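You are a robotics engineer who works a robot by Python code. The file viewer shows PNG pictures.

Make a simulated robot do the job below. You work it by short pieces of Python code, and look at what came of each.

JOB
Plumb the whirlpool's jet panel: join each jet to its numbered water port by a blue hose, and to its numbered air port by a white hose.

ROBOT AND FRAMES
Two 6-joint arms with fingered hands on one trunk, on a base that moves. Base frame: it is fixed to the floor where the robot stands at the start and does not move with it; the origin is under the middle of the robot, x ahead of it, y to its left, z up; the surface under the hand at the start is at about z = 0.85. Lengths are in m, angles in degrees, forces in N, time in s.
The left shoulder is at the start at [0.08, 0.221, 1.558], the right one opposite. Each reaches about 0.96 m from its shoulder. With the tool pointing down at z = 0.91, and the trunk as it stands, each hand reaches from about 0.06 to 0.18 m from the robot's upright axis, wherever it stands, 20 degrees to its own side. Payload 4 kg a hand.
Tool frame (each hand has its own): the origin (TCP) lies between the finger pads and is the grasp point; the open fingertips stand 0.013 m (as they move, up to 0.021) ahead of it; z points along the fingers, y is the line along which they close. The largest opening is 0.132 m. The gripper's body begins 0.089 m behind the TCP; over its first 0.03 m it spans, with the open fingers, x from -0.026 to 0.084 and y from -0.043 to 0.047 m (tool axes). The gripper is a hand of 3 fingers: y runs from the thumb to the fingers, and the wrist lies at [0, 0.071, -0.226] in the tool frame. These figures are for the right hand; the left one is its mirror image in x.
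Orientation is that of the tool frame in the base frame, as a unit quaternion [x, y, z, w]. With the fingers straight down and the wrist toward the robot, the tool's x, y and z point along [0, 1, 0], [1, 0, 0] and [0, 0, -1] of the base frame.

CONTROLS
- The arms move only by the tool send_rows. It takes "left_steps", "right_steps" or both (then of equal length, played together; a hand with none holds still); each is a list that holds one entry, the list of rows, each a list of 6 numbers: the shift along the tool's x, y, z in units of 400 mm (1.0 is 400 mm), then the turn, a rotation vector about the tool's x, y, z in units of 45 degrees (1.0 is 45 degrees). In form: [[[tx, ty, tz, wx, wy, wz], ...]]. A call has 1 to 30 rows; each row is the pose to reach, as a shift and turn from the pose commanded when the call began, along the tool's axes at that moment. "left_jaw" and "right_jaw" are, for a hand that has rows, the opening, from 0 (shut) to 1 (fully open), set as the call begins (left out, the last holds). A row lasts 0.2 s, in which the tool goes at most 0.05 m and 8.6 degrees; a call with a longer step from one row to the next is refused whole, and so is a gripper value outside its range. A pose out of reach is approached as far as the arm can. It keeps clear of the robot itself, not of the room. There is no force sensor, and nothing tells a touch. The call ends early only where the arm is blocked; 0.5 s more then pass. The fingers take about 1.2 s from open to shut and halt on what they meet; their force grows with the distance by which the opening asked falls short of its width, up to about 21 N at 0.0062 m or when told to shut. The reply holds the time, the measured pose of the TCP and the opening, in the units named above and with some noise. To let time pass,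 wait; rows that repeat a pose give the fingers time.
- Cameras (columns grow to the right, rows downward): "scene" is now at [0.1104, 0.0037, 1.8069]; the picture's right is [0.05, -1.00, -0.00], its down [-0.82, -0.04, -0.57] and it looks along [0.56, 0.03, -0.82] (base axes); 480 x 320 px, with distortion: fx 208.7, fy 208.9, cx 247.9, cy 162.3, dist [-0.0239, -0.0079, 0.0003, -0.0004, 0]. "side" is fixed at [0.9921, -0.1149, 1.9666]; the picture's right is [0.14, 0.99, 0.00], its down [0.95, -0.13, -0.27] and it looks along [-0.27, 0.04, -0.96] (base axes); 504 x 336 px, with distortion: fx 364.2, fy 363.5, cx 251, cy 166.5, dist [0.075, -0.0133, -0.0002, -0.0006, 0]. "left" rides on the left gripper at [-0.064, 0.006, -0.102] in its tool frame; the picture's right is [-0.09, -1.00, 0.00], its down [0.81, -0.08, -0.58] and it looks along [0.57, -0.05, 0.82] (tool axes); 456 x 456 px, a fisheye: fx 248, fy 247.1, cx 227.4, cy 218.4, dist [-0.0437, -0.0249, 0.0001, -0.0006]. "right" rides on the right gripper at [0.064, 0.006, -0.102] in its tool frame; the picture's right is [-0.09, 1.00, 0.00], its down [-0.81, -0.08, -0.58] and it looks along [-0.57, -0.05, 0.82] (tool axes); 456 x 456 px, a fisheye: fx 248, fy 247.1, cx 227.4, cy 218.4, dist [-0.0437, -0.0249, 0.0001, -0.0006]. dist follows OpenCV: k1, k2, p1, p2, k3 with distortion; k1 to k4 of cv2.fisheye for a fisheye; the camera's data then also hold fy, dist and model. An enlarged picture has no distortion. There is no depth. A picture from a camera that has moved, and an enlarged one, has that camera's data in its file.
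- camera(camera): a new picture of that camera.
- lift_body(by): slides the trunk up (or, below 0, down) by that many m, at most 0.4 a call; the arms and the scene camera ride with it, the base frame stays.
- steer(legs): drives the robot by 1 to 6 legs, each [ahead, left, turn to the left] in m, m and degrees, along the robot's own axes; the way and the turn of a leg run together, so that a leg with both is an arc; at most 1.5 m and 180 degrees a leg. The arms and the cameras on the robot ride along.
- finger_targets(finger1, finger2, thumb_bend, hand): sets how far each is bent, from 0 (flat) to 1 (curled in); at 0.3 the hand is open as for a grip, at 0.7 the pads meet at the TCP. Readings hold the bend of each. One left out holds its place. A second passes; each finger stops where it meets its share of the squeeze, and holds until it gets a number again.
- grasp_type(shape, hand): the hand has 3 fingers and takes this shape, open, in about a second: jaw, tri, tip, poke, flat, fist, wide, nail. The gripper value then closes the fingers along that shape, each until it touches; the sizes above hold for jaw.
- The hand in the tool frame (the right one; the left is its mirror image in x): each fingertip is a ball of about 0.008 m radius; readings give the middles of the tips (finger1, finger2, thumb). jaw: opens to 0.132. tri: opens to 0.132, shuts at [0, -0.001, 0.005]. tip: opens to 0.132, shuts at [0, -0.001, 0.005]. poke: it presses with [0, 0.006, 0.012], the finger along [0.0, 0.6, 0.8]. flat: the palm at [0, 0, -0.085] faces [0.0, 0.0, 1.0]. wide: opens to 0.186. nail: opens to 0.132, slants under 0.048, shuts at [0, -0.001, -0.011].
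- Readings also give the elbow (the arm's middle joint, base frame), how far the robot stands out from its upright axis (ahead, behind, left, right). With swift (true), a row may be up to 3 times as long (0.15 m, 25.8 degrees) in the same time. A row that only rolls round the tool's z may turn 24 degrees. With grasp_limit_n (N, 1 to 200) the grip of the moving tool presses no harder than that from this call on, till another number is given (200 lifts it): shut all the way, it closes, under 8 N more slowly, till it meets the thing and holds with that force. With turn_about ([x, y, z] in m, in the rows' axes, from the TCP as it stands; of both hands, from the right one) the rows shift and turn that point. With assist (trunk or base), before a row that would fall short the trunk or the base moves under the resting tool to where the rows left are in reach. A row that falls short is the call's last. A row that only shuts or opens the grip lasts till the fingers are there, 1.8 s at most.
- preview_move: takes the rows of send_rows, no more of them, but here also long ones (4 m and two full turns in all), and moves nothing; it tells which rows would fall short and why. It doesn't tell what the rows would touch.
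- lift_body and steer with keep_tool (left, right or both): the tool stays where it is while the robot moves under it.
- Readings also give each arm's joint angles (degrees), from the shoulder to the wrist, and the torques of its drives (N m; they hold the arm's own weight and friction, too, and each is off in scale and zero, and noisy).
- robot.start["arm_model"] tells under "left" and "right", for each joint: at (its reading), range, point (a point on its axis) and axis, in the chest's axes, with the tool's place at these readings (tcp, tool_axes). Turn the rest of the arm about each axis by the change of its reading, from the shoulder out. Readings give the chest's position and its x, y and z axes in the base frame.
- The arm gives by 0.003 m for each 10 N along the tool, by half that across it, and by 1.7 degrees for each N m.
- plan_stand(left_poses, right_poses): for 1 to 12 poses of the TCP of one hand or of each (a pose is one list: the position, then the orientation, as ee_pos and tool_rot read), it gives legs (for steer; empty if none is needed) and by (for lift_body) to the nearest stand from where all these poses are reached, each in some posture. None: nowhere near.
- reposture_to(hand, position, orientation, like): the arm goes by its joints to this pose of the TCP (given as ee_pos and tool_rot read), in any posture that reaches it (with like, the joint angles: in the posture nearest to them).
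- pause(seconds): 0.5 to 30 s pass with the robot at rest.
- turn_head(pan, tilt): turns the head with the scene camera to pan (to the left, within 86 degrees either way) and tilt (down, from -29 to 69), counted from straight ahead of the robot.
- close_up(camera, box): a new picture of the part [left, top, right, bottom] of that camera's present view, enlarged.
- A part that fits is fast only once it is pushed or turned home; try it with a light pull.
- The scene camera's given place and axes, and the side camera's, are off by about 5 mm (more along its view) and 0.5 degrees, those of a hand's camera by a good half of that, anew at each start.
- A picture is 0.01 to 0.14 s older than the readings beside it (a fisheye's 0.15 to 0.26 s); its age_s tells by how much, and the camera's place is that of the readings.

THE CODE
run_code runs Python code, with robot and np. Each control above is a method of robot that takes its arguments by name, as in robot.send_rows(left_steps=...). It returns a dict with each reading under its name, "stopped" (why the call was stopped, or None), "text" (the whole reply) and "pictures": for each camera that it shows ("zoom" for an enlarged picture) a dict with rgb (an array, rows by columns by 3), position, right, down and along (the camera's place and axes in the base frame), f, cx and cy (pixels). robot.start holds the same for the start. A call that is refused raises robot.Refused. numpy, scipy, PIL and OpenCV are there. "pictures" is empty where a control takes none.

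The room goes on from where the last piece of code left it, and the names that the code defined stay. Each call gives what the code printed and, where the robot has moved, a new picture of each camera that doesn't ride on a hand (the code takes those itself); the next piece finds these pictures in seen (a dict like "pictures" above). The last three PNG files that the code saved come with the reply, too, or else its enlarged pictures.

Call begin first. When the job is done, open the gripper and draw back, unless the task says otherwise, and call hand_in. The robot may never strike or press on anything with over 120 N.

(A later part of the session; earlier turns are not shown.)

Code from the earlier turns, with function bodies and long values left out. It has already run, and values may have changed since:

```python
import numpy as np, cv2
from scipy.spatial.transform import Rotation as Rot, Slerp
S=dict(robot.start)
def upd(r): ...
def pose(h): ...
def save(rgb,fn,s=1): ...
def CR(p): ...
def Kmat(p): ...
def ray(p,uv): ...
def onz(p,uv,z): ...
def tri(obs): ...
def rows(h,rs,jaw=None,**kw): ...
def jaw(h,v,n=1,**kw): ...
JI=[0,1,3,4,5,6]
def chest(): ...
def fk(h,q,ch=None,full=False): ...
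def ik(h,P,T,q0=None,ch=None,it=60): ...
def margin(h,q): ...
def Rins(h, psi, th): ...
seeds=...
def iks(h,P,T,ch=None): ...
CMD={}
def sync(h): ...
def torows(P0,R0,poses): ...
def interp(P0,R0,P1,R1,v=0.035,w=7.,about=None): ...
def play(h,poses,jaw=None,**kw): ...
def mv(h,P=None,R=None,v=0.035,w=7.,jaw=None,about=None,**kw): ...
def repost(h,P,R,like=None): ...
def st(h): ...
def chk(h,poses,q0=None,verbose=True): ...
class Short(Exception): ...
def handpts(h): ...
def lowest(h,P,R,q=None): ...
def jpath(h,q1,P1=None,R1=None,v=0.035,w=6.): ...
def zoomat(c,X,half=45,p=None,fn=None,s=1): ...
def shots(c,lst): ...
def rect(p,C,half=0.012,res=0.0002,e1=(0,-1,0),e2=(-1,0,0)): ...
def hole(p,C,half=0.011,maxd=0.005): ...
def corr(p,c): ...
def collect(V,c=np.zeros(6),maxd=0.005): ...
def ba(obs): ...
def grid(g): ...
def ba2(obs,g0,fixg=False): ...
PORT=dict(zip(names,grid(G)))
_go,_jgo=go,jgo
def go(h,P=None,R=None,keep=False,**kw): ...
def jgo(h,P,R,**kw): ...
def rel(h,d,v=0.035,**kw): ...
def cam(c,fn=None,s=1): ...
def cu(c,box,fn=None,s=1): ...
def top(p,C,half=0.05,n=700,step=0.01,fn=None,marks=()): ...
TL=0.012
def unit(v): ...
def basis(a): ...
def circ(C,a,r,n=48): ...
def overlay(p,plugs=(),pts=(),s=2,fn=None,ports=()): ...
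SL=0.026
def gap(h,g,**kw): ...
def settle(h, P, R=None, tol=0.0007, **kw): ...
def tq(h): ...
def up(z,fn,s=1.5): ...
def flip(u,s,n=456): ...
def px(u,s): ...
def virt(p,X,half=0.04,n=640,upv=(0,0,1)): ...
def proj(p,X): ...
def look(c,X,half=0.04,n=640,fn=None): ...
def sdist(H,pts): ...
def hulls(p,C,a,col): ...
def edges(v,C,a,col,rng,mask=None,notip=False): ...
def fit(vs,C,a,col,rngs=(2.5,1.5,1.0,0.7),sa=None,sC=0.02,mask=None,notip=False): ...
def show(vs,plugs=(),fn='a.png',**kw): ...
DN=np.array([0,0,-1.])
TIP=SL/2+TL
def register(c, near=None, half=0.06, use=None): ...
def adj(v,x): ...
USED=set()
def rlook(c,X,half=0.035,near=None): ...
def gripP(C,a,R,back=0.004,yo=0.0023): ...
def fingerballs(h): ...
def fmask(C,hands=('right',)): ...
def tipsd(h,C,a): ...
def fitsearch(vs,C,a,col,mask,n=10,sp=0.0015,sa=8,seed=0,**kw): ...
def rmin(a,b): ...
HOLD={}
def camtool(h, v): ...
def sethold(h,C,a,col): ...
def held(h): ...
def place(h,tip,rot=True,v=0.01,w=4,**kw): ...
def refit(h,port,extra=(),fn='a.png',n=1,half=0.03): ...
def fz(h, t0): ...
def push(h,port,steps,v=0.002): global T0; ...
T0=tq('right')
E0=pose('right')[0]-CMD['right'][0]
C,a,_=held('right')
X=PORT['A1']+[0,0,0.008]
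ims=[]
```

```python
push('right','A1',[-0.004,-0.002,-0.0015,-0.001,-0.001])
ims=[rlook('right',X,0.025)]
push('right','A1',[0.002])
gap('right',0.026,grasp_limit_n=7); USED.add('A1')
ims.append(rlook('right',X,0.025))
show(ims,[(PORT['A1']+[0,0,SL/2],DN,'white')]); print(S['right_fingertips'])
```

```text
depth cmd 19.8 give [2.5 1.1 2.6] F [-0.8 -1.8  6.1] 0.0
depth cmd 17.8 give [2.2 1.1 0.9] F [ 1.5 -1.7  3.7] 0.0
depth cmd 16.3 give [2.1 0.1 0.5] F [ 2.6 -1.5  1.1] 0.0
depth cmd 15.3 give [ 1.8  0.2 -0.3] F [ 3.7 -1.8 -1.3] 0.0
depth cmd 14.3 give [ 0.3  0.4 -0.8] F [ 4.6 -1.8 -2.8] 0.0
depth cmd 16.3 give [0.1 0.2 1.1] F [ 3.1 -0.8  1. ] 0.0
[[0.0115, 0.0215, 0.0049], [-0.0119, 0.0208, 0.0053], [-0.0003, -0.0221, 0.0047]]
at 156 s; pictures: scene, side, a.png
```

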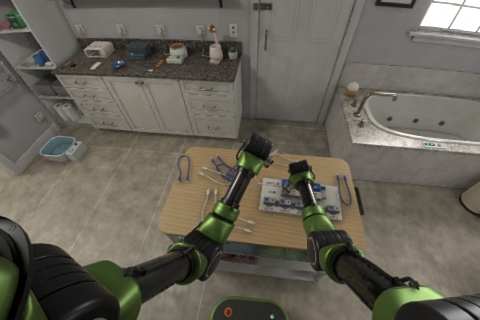

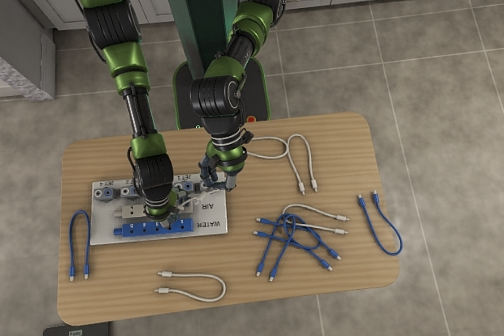

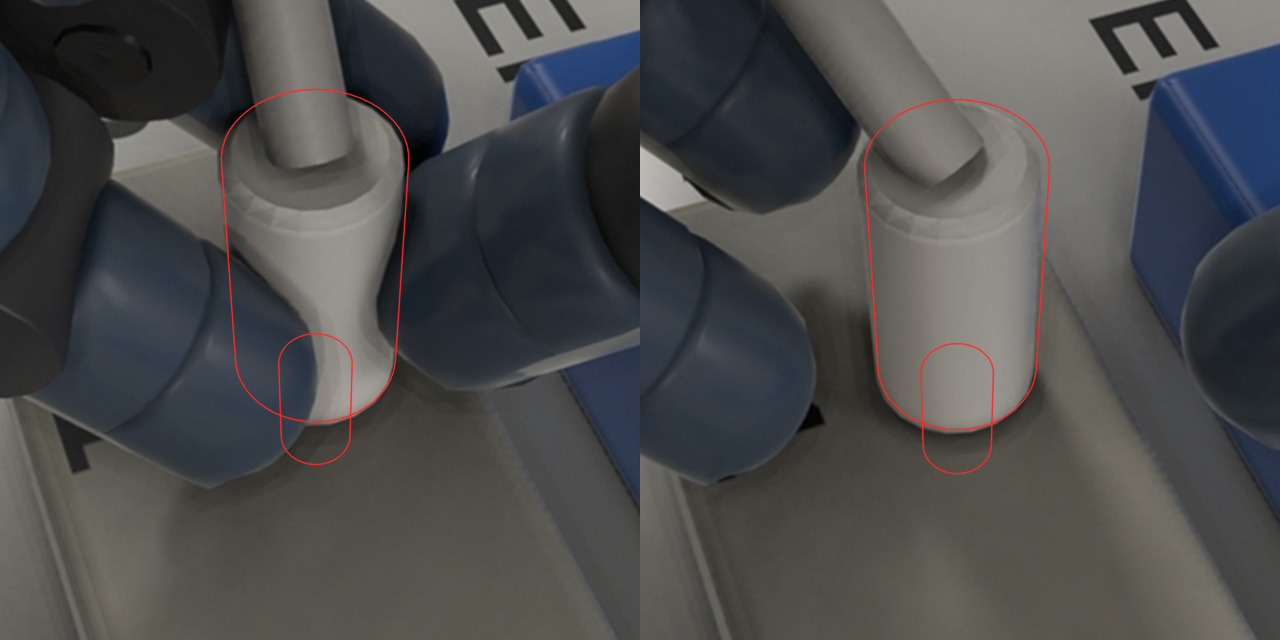

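```python
def back(h,d,**kw):
    P,R=CMD[h]; s=1 if h=='right' else -1
    return rel(h,R@np.array([s*d[0],d[1],d[2]]),**kw)
gap('right',0.034)
back('right',[0.03,0,-0.02],v=0.01); back('right',[0.05,0,-0.05],v=0.02); st('right')
c0,C0=chest()
seeds2=seeds+[[-10,-10,0,90,90,-60,90],[-10,-10,0,90,0,-20,90],[-10,-10,0,90,-90,60,-90],[-10,-10,0,90,0,40,0]]
_s=seeds; seeds=seeds2
for dz in (0,-0.12):
  for up_ in (1,0):
    for az in (20,-15,-45):
        R=Rins('left',az,-90) if up_ else Rins('left',az+180,90)
        for n in ('J1a','J4a'):
            o=iks('left',PORT[n]+[0,0,0.06],R,(c0+[0,0,dz],C0))
            print(dz,'up' if up_ else 'dn',az,n,[(q[JI].round().astype(int).tolist(),int(margin('left',q).min())) for q in o])
```

```text
right P [ 0.7645 -0.3788  0.9648] err [ 0.5486  1.1437 -1.2081] rot [-0.3  0.   0. ] q [1.9, 16.4, 0.0, 78.0, -10.3, -61.5, -144.1] gap 0.0334
0 up 20 J1a []
0 up 20 J4a []
0 up -15 J1a []
0 up -15 J4a []
0 up -45 J1a []
0 up -45 J4a []
0 dn 20 J1a []
0 dn 20 J4a []
0 dn -15 J1a []
0 dn -15 J4a []
0 dn -45 J1a []
0 dn -45 J4a []
-0.12 up 20 J1a [([-54, 19, 53, -115, -37, -149], 22), ([-54, 19, 53, 65, 37, 31], 50)]
-0.12 up 20 J4a []
-0.12 up -15 J1a [([-37, 6, 71, 125, -22, -37], 38), ([-37, 6, 71, -55, 22, 143], 29)]
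-0.12 up -15 J4a []
-0.12 up -45 J1a [([-21, 13, 62, 97, -65, -17], 50), ([-21, 13, 62, -83, 65, 163], 8)]
-0.12 up -45 J4a []
-0.12 dn 20 J1a []
-0.12 dn 20 J4a []
-0.12 dn -15 J1a [([-54, 19, 53, -94, -79, 18], 36), ([-53, 19, 53, 86, 79, -162], 10)]
-0.12 dn -15 J4a []
-0.12 dn -45 J1a [([-40, 6, 70, -108, -37, 22], 56), ([-40, 6, 71, 72, 37, -158], 14)]
-0.12 dn -45 J4a []
at 159 s; pictures: scene, side
```

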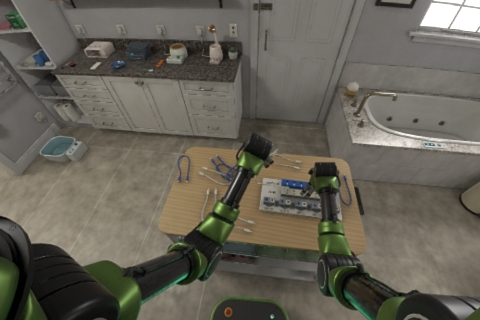

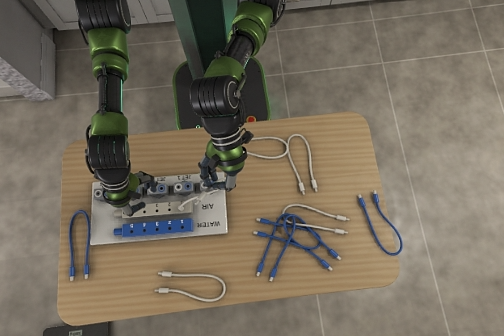

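```python
r=upd(robot.lift_body(by=-0.15,keep_tool='both')); print(r['stopped']); st('left'); st('right')
def opath(h,P,R,q0=None,v=0.02,w=5.,off=None,bump=0):
    # straight line for a point of the tool, orientation as the joints would blend it
    sync(h); P=np.array(P,float); q,e=ik(h,P,R,q0)
    if e>1e-3 or margin(h,q).min()<2: raise Short('no ik %s %s'%(q.round(),e))
    P0,R0=CMD[h]; off=np.zeros(3) if off is None else np.array(off)
    for k in (1,1.5,2,3,5):
        ps=jpath(h,q,P,R,v=0.2,w=w/k); n=len(ps)
        A0=P0+R0@off;A1=P+R@off
        out=[(A0+(A1-A0)*(i+1)/n-r@off+[0,0,bump*np.sin(np.pi*(i+1)/n)],r) for i,(p_,r) in enumerate(ps)]
        a=[(P0,R0)]+out
        if max(np.linalg.norm(a[i+1][0]-a[i][0]) for i in range(n))<v: return out
    m=int(np.ceil(max(np.linalg.norm(a[i+1][0]-a[i][0]) for i in range(n))/v))
    return sum([interp(*a[i],*a[i+1],v=v,w=w) for i in range(n)],[])
Rt=Rins('left',-40,-90)
ps=opath('left',PORT['J1a']+[-0.01,0.02,0.12],Rt,q0=[-21,13,0,62,97,-65,-17])
chk('left',ps)
for P,R in ps[::3]: print(P,'plug',R[:,0].round(2),'z',R[:,2].round(2),round(lowest('left',P,R),3))
```

```text
None
left P [ 0.7893 -0.1782  1.1319] err [-0.7  1.8  1.9] rot [ 0.2  0.1 -0.1] q [-24.6, 33.5, 0.0, 102.9, -23.0, -94.9, -122.2] gap 0.0001
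right P [ 0.7627 -0.3791  0.9669] err [-1.2514  0.8437  0.8919] rot [-0.4  0.2  0. ] q [1.9, 20.4, 0.0, 97.7, -9.1, -84.9, -148.3] gap 0.0334
chk True 46 47 [-22.   4.   0.  88.  89. -59.   3.] 21
[ 0.7879 -0.1804  1.1294] plug [ 0.52 -0.72  0.45] z [ 0.23 -0.39 -0.89] 1.106
[ 0.7837 -0.1869  1.1219] plug [ 0.55 -0.63  0.54] z [ 0.2  -0.53 -0.82] 1.087
[ 0.7795 -0.1935  1.1145] plug [ 0.6  -0.52  0.61] z [ 0.17 -0.66 -0.73] 1.068
[ 0.7753 -0.2001  1.107 ] plug [ 0.66 -0.4   0.64] z [ 0.14 -0.77 -0.62] 1.049
[ 0.7711 -0.2066  1.0995] plug [ 0.73 -0.26  0.63] z [ 0.12 -0.86 -0.5 ] 1.032
[ 0.767  -0.2132  1.0921] plug [ 0.81 -0.13  0.57] z [ 0.11 -0.92 -0.36] 1.016
[ 0.7628 -0.2197  1.0846] plug [0.88 0.01 0.47] z [ 0.13 -0.97 -0.23] 1.003
[ 0.7586 -0.2263  1.0771] plug [0.93 0.12 0.33] z [ 0.16 -0.98 -0.1 ] 0.994
[ 0.7544 -0.2328  1.0697] plug [0.96 0.22 0.16] z [ 0.22 -0.98  0.02] 0.987
[ 0.7502 -0.2394  1.0622] plug [ 0.96  0.29 -0.04] z [ 0.29 -0.95  0.11] 0.983
[ 0.746  -0.2459  1.0547] plug [ 0.91  0.33 -0.26] z [ 0.38 -0.91  0.18] 0.975
[ 0.7418 -0.2525  1.0473] plug [ 0.82  0.33 -0.47] z [ 0.47 -0.86  0.21] 0.971
[ 0.7376 -0.2591  1.0398] plug [ 0.68  0.3  -0.67] z [ 0.56 -0.8   0.21] 0.97
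[ 0.7334 -0.2656  1.0323] plug [ 0.5   0.24 -0.83] z [ 0.64 -0.74  0.17] 0.969
[ 0.7293 -0.2722  1.0248] plug [ 0.3   0.15 -0.94] z [ 0.71 -0.69  0.11] 0.962
[ 0.7251 -0.2787  1.0174] plug [ 0.08  0.04 -1.  ] z [ 0.76 -0.65  0.03] 0.956
at 162 s; pictures: scene, side
```

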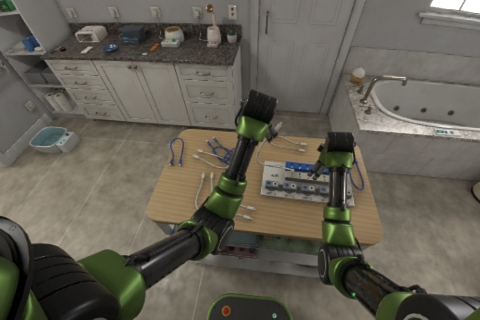

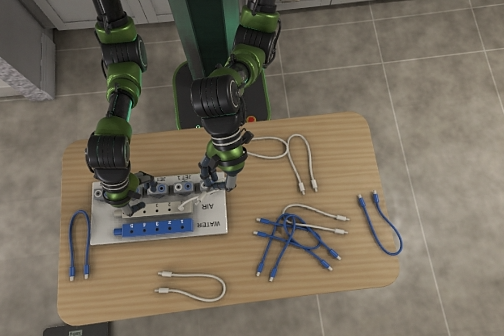

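```python
go('right',[0.74,-0.42,0.95],Rins('right',245,30)); st('right')
ps=opath('left',PORT['J1a']+[-0.01,0.02,0.12],Rt,q0=[-21,13,0,62,97,-65,-17])
print(play('left',ps[:25])); pa=cam('right')
print(play('left',ps[25:])); st('left'); pb=cam('right')
save(np.hstack([pa['rgb'][::-1,::-1],pb['rgb'][::-1,::-1]]),'a.png',1.7)
look('scene',[0.75,-0.28,1.02],0.16,800,'b.png'); pl=cam('left','c.png',1.5)
```

```text
right P [ 0.743  -0.4226  0.9497] err [ 3.  -2.6 -0.3] rot [ 0.1 -0.3 -0.3] q [16.4, 9.0, 0.0, 104.5, 17.6, -67.7, -159.7] gap 0.0334
True
True
left P [ 0.7245 -0.2814  1.0154] err [ 0.8246 -0.4911  0.5128] rot [-0.1 -0.3  0.2] q [-21.7, 3.8, 0.0, 88.9, 88.6, -58.3, 2.6] gap 0.0001
at 174 s; pictures: scene, side, a.png, b.png, c.png
```

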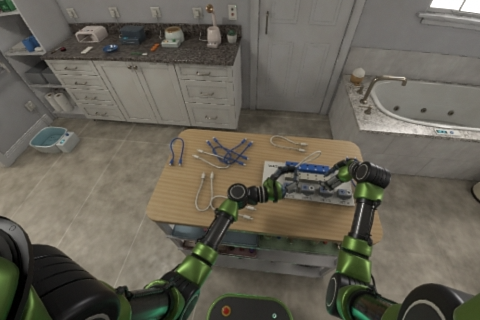

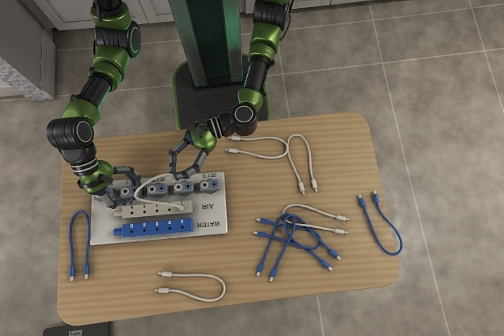

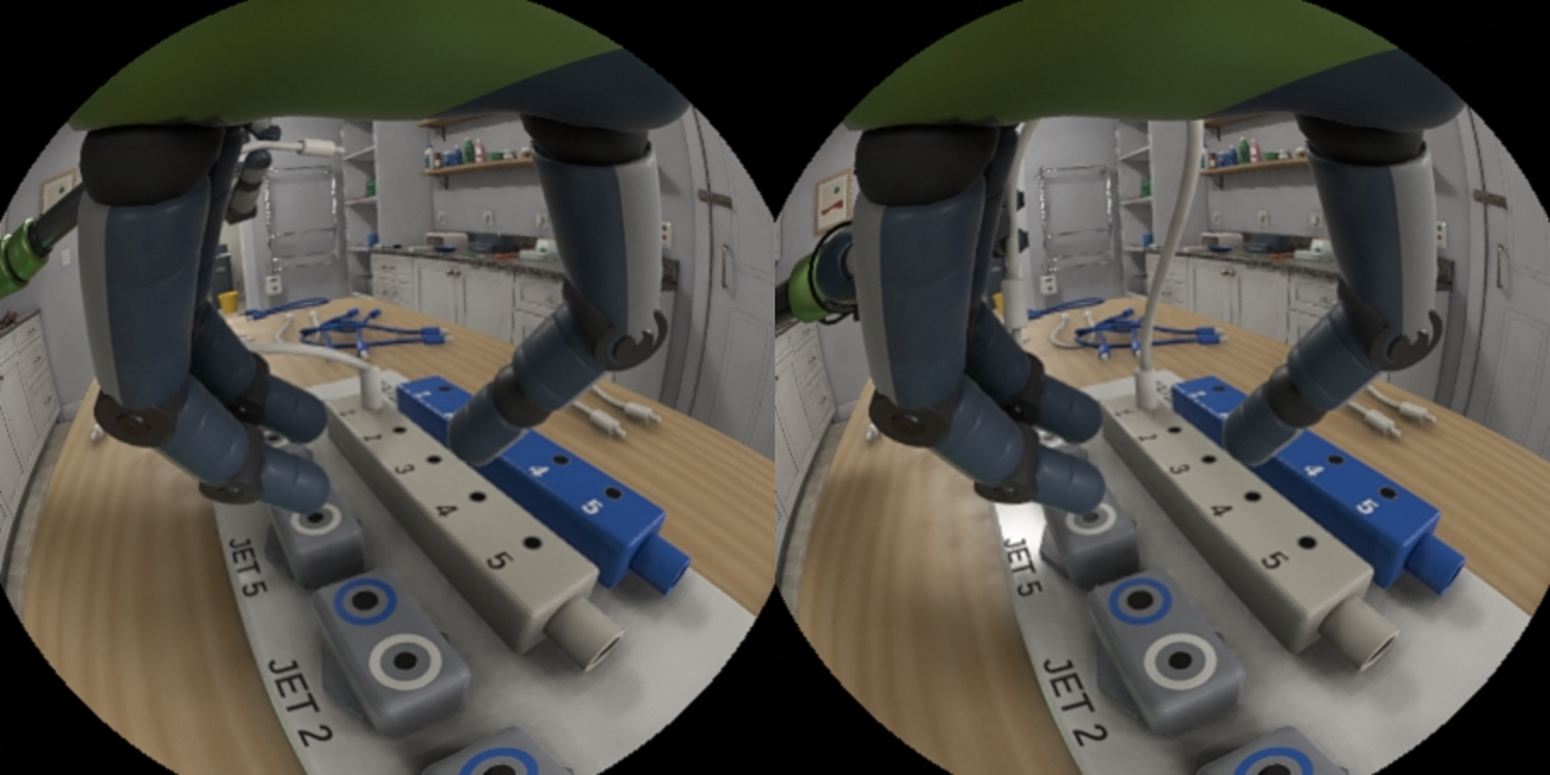

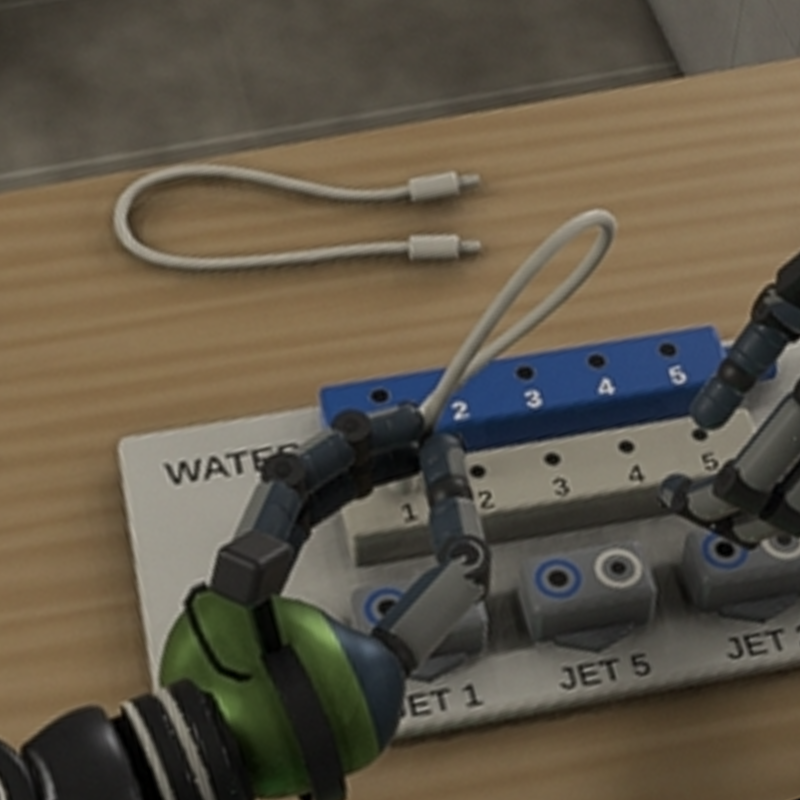

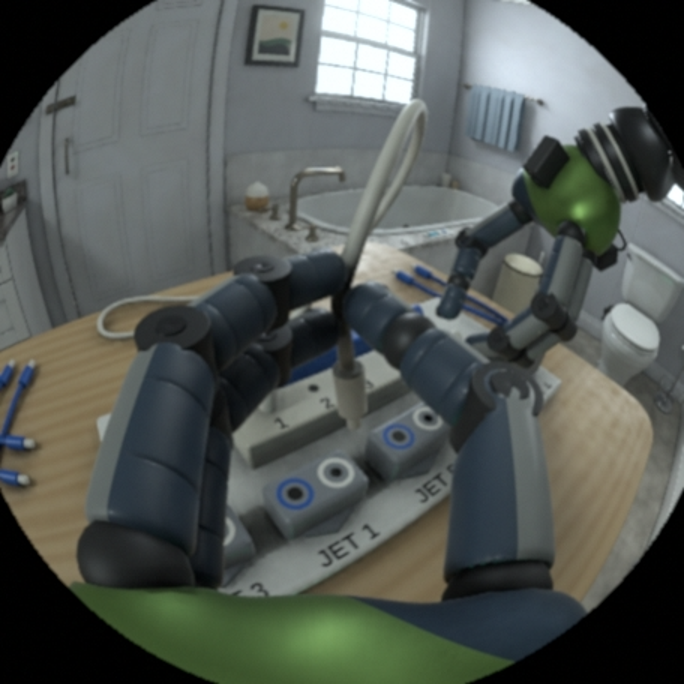

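```python
gap('right',0.09); go('right',[0.722,-0.385,0.945],Rins('right',250,32))
P,R=pose('left'); C=P+R@np.array([0.047,-0.002,0.01]); a=R[:,0]
vs=[look('left',C,0.04),look('right',C,0.04)]
show(vs,[(C,a,'white')])
```

```text
at 176 s; pictures: scene, side, a.png
```

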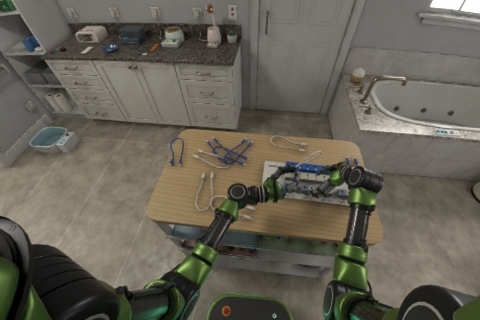

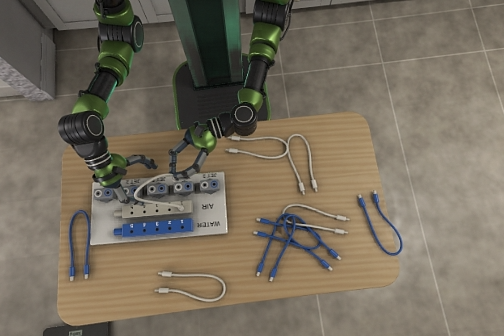

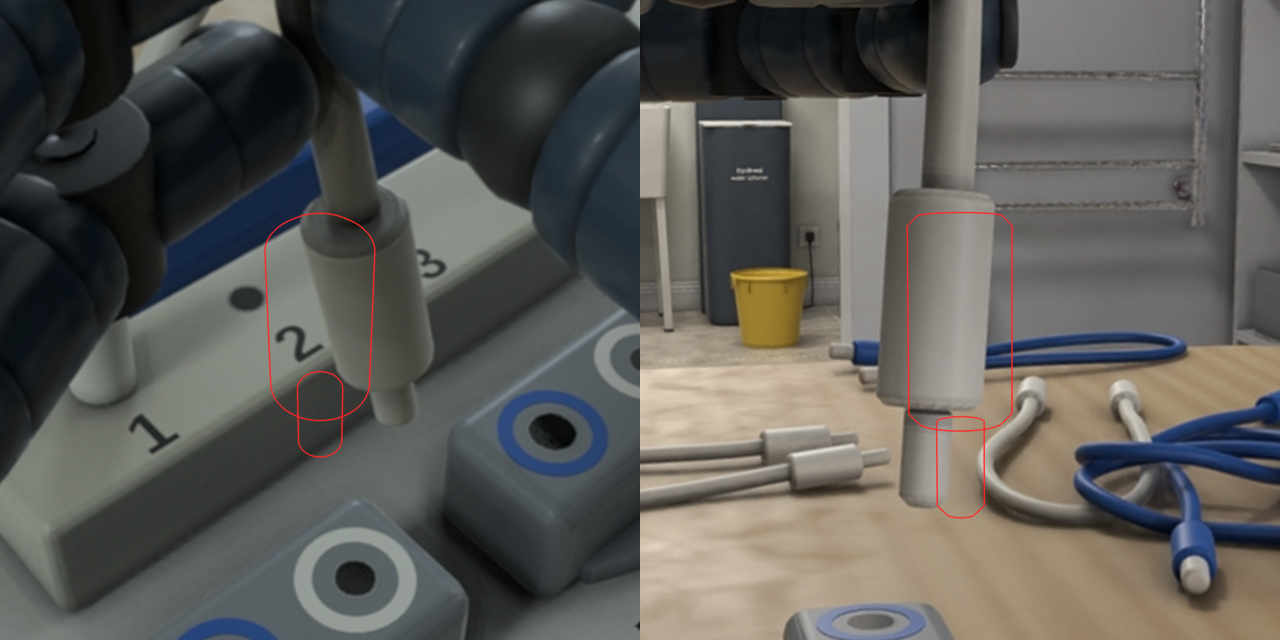

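```python
def ends(vs,rear,tip):
    n=vs[0]['rgb'].shape[1]; f=lambda u:(u[0]%n,u[1])
    A,r1=tri([(v,f(u)) for v,u in zip(vs,rear)]); B,r2=tri([(v,f(u)) for v,u in zip(vs,tip)])
    a=unit(B-A); print('len',np.linalg.norm(B-A).round(4),r1,r2); return (A+B)/2-a*TL/2,a
C,a=ends(vs,[(353,220),(945,192)],[(396,412),(924,503)])
C,a,q=fit(vs,C,a,'white'); print(C,a,q)
sync('left'); sethold('left',C,a,'white'); print(HOLD['left'])
place('left',PORT['J1a']+[0,0,0.015],v=0.01); st('left')
refit('left','J1a',('right',))
```

```text
len 0.0374 [0. 0.] [0.0006 0.0006]
[ 0.7271 -0.2945  0.9714] [-0.1019 -0.1437 -0.9844] [(70, 0.16), (109, 0.03)]
(array([ 0.0436, -0.0085,  0.0098]), array([ 0.9846, -0.1744,  0.009 ]), 'white')
left P [ 0.7258 -0.2943  0.9796] err [-1.1453 -0.0388  0.1928] rot [-0.  -0.1 -0. ] q [-23.5, 5.1, 0.0, 84.0, 82.3, -56.2, -4.2] gap 0.0001
tip-port [-1.1 -1.7 16.4] a [-0.006  0.001 -1.   ] [(85, 0.08), (96, 0.0)] hold [ 41.9 -10.2  10.2] [ 0.984 -0.178  0.004] (array([-1.8, -2.1,  2.2]), 6)
at 178 s; pictures: scene, side, a.png
```

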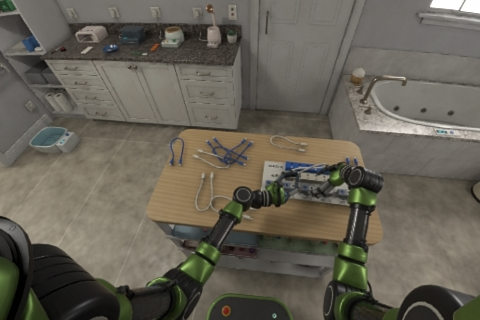

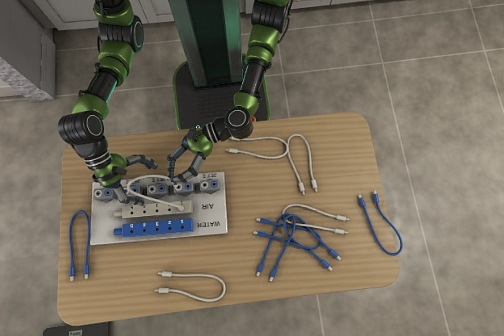

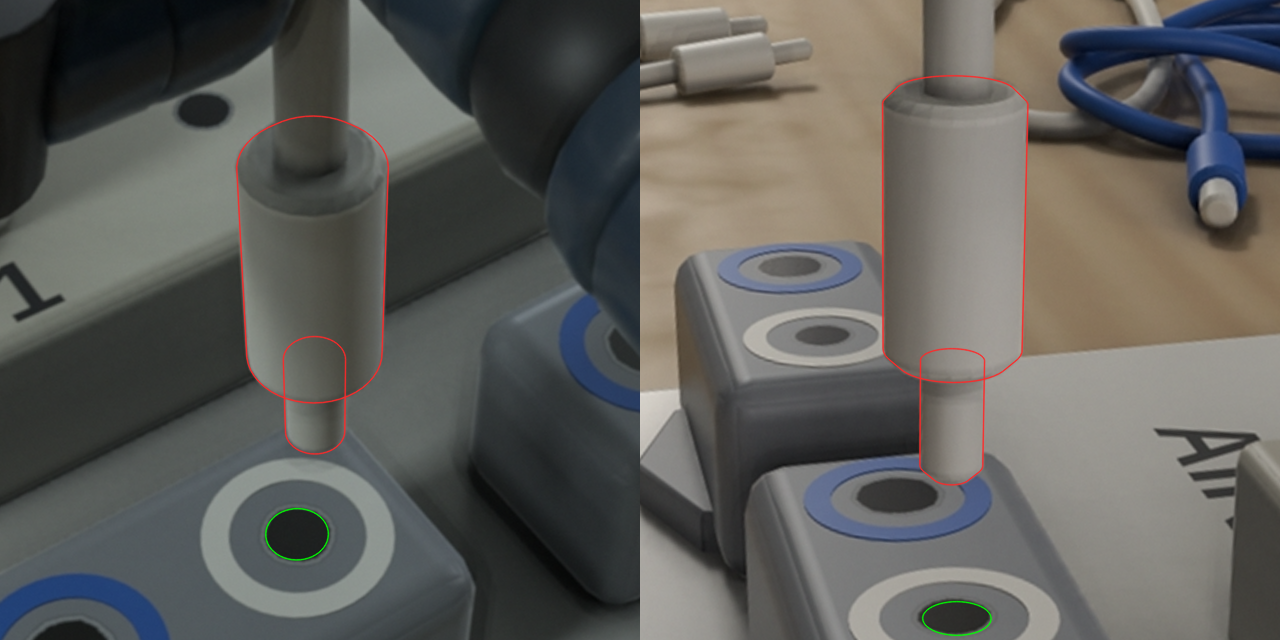

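```python
def spin(h,deg,w=4):
    P,R=CMD[h]; c,b,col=HOLD[h]; C=P+R@c; R2=Rot.from_euler('z',deg,degrees=True).as_matrix()@R
    return _go(h,C-R2@c,R2,v=0.02,w=w,about=c)
spin('left',18); st('left')
refit('left','J1a',('right',),fn=None)
place('left',PORT['J1a']+[0,0,0.003],v=0.006)
e=refit('left','J1a',('right',))
jaw('left',0,n=3,grasp_limit_n=15); print(S['left_fingertips'])
e=refit('left','J1a',('right',),fn='b.png')
```

```text
left P [ 0.7248 -0.2947  0.979 ] err [ 0.15    1.7485 -0.4072] rot [ 0.3 -0.  -0.1] q [-33.7, 1.1, 0.0, 88.5, 76.1, -28.6, 4.3] gap 0.0001
tip-port [-0.9 -0.6 13.9] a [-0.005 -0.005 -1.   ] [(85, 0.04), (95, 0.03)] hold [44.6 -9.5  9.9] [ 0.983 -0.181  0.007] (array([-1.9, -1.3, -1. ]), 7)
tip-port [-0.4  1.2  5.5] a [-0.007 -0.006 -1.   ] [(86, 0.01), (93, 0.02)] hold [42.4 -7.9  9.2] [ 0.982 -0.189  0.002] (array([ 0.2, -1.5,  0.3]), 4)
[[-0.0113, 0.0049, 0.0056], [0.0122, 0.0038, 0.0057], [0.0001, -0.0104, 0.0047]]
tip-port [-3.9  1.5  4. ] a [-0.028  0.085 -0.996] [(60, 0.19), (88, 0.06)] hold [ 43.4 -11.    7.2] [ 0.992 -0.113 -0.051] (array([ 0.2, -1.7, -0.6]), 5)
at 181 s; pictures: scene, side, a.png, b.png
```

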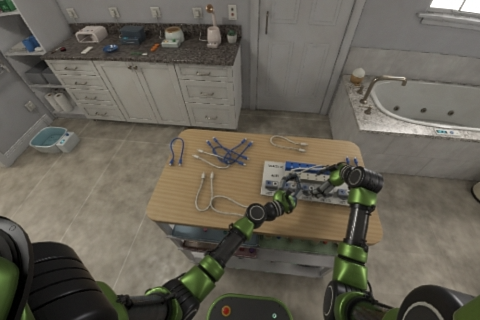

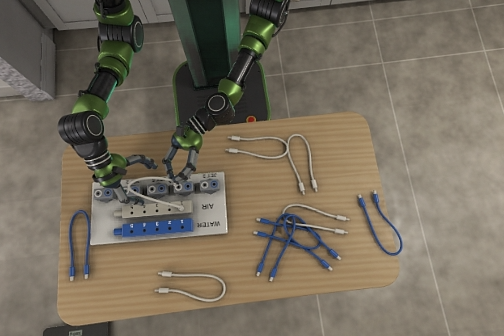

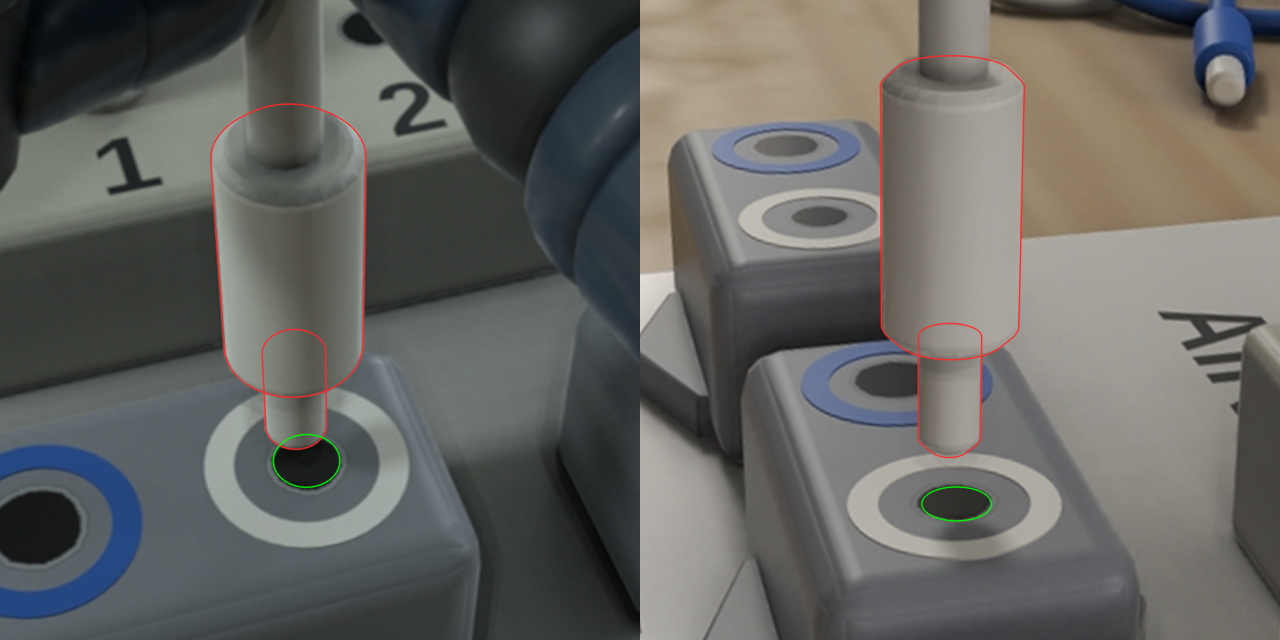

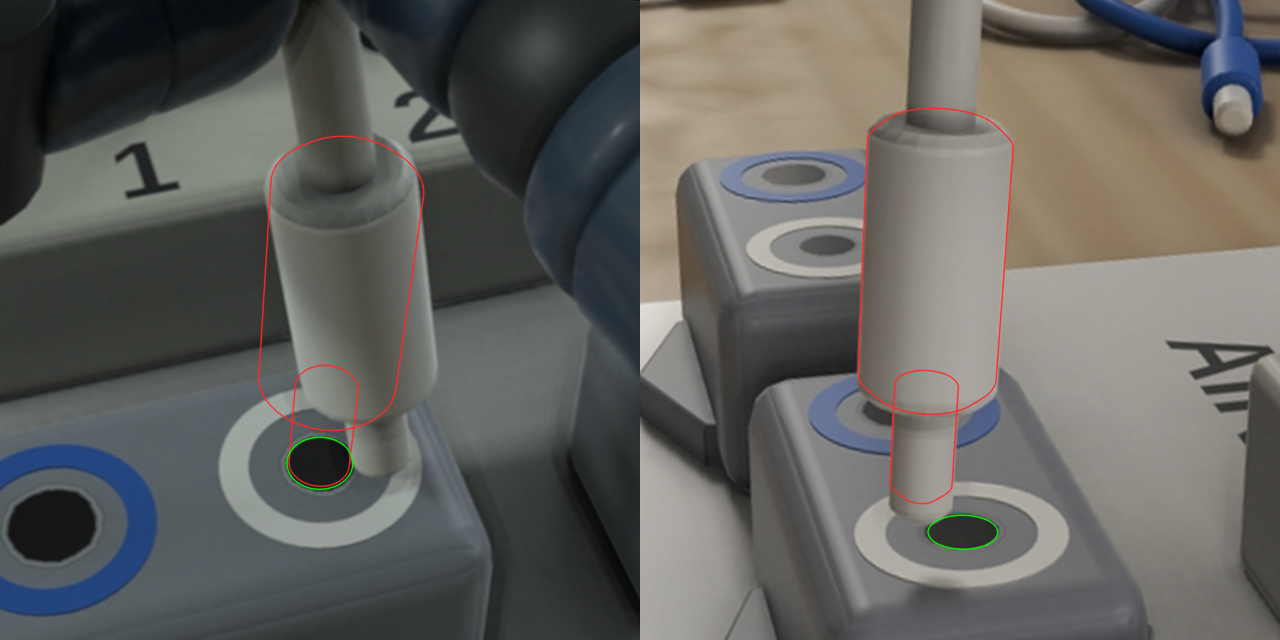

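```python
C,a,_=held('left'); X=C+a*0.008
vs=[rlook('left',X,0.03),rlook('right',X,0.03)]
C,a,q=fitsearch(vs,C+[-0.0005,-0.004,0],unit([-0.04,-0.1,-1]),'white',None,n=3); print(C,a,q); sethold('left',C,a,'white')
place('left',PORT['J1a']+[0,0,0.004],v=0.006)
e=refit('left','J1a',('right',),fn=None)
place('left',PORT['J1a']+[0,0,0.002],rot=False,v=0.006)
e=refit('left','J1a',('right',))
```

```text
[ 0.73   -0.3031  0.9244] [-0.0801 -0.0986 -0.9919] (163, [(84, 0.01), (101, 0.0)])
tip-port [-1.5 -3.1  3.8] a [-0.027 -0.026 -0.999] [(85, 0.01), (97, 0.0)] hold [ 42.  -15.    7.5] [ 0.942 -0.331 -0.046] (array([-1.5, -1.2, -1.4]), 4)
tip-port [-0.3 -1.4  3.5] a [-0.026 -0.032 -0.999] [(85, 0.01), (97, 0.01)] hold [ 40.2 -15.7   7.7] [ 0.941 -0.337 -0.043] (array([-0.5, -3.1,  0.1]), 5)
at 183 s; pictures: scene, side, a.png
```

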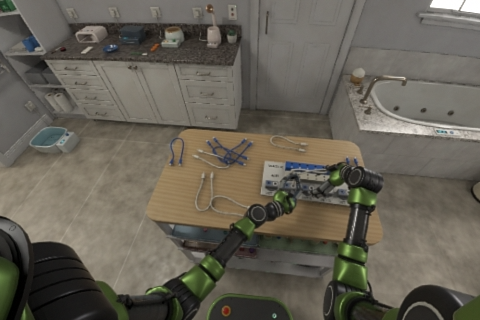

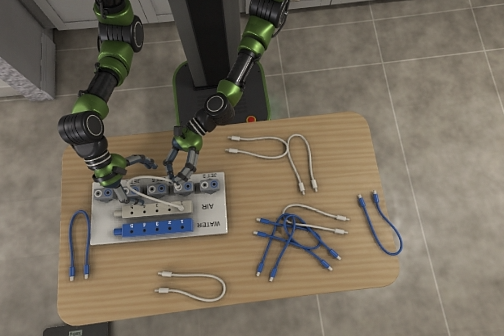

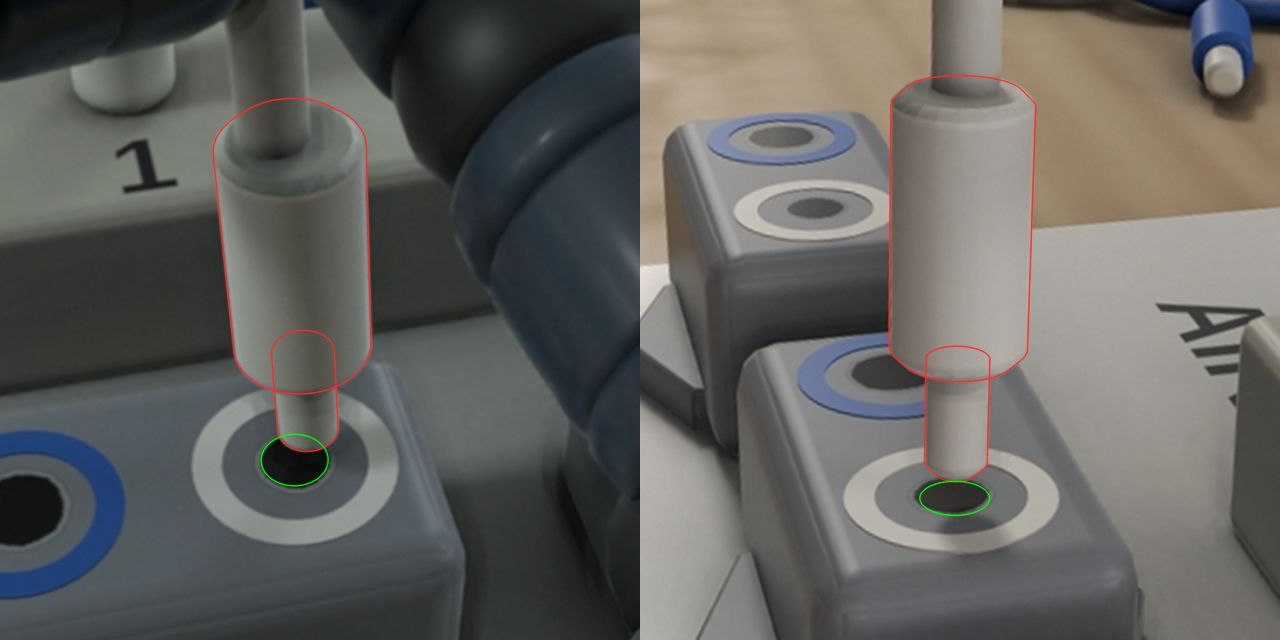

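```python
def align(h,port,extra,hgt=0.002,tol=0.5,n=5,e=None):
    for i in range(n):
        if e is not None and np.hypot(*e[:2])<tol and e[2]<hgt*1000+1.5: return True
        place(h,PORT[port]+[0,0,hgt],rot=False,v=0.004)
        e=refit(h,port,extra)
    return np.hypot(*e[:2])<tol
ok=align('left','J1a',('right',),e=e); print(ok)
if ok:
    T0=tq('left'); E0=pose('left')[0]-CMD['left'][0]
    push('left','J1a',[0.002]*5)
    X=PORT['J1a']+[0,0,0.022]; show([look('left',X,0.035),look('right',X,0.035)],[(PORT['J1a']+[0,0,SL/2],DN,'white')],'b.png')
```

```text
tip-port [0.5 0.7 1.3] a [-0.027 -0.04  -0.999] [(87, 0.01), (96, 0.01)] hold [ 41.2 -15.    7.8] [ 0.938 -0.344 -0.041] (array([-2.6, -1.8,  0.5]), 3)
tip-port [0.4 0.2 1.1] a [-0.023 -0.043 -0.999] [(86, 0.0), (94, 0.01)] hold [ 42.2 -15.    7.9] [ 0.938 -0.345 -0.036] (array([-0.6, -0.3, -1.1]), 3)
True
depth cmd 0.9 give [ 0.7 -0.1 -0.9] F [-2.3  2.   0.9] 0.0001
depth cmd 2.9 give [ 0.5 -0.7  0.5] F [-3.   2.3  2. ] 0.0001
depth cmd 4.9 give [ 2.4 -1.5 -0.4] F [-2.   1.9  3.7] 0.0001
depth cmd 6.9 give [0.8 0.3 2. ] F [-2.2  2.8  4.5] 0.0001
depth cmd 8.9 give [ 0.7 -0.6  1.6] F [-3.   2.8  5.2] 0.0001
at 188 s; pictures: scene, side, a.png, b.png
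```

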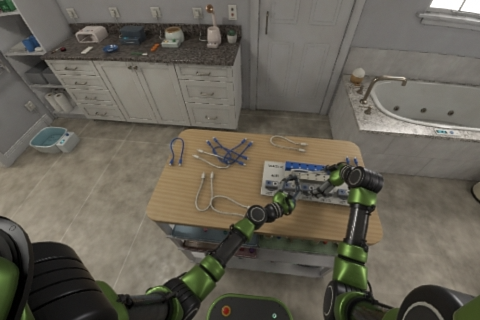

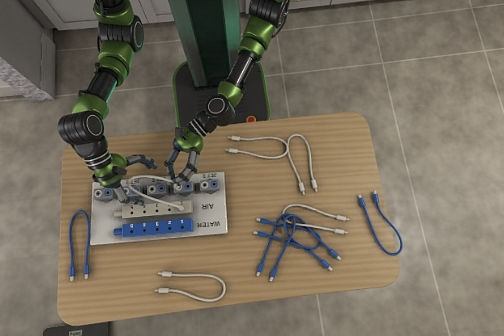

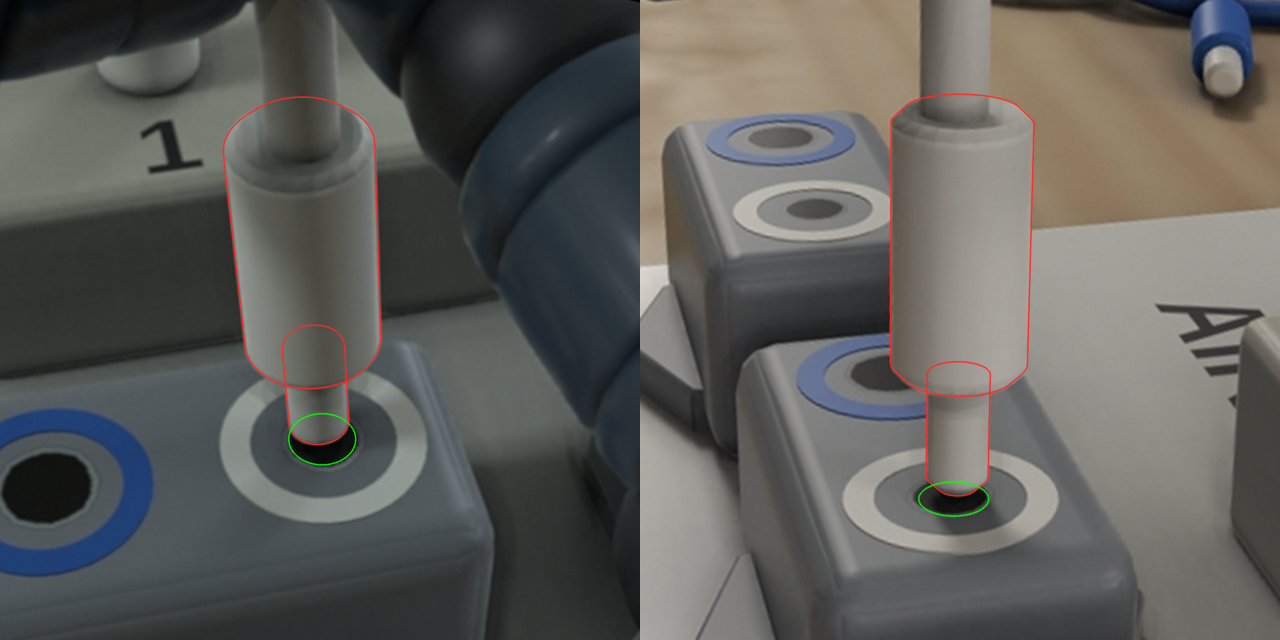

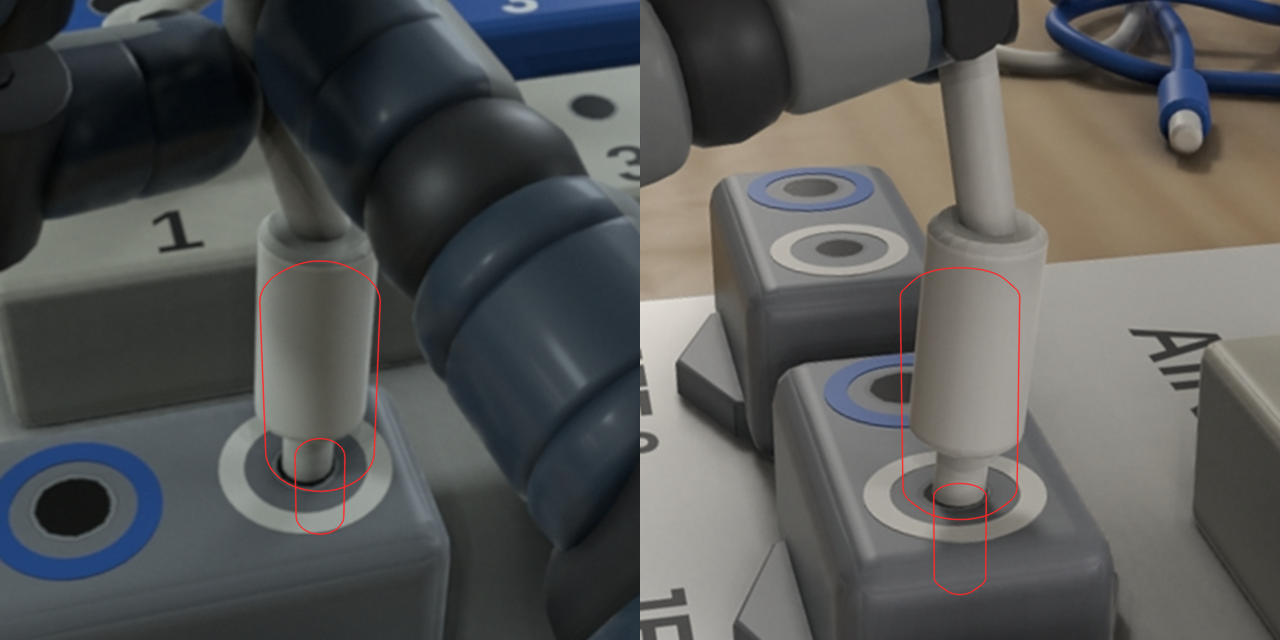

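```python
def seatfit(port,cams,C=None,a=None,col='white',fn='b.png',hands=('left','right'),n=3,half=0.033):
    X=PORT[port]+[0,0,0.018]; vs=[rlook(c,X,half) for c in cams]
    C=PORT[port]+[0,0,SL/2] if C is None else C; a=DN if a is None else a
    C,a,q=fitsearch(vs,C,a,col,fmask(C,hands),n=n,sa=4,notip=True)
    F=C+a*SL/2; print('front-port',((F-PORT[port])*1000).round(1),'a',a.round(3),q)
    if fn: show(vs,[(C,a,col)],fn)
    return C,a
rel('left',[-0.002,0,0.0015])
C,a=seatfit('J1a',('left','right'),PORT['J1a']+[0.001,0,0.021],unit([-0.07,0,-1]),fn='a.png'); print(fz('left',T0))
push('left','J1a',[0.002]*2)
C,a=seatfit('J1a',('left','right'),C,a)
```

```text
front-port [ 0.4 -1.1  7.9] a [-0.061  0.099 -0.993] (125, [(61, 0.02), (66, 0.08)])
[-0.2  0.6  3.3]
depth cmd 9.4 give [1.7 0.4 1.6] F [-2.5  3.2  4.7] 0.0001
depth cmd 11.4 give [ 0.2 -0.3  1.8] F [0.1 1.4 4.9] 0.0001
front-port [ 0.1 -1.8  7.6] a [-0.026  0.174 -0.984] (116, [(57, 0.01), (69, 0.09)])
at 190 s; pictures: scene, side, a.png, b.png
```

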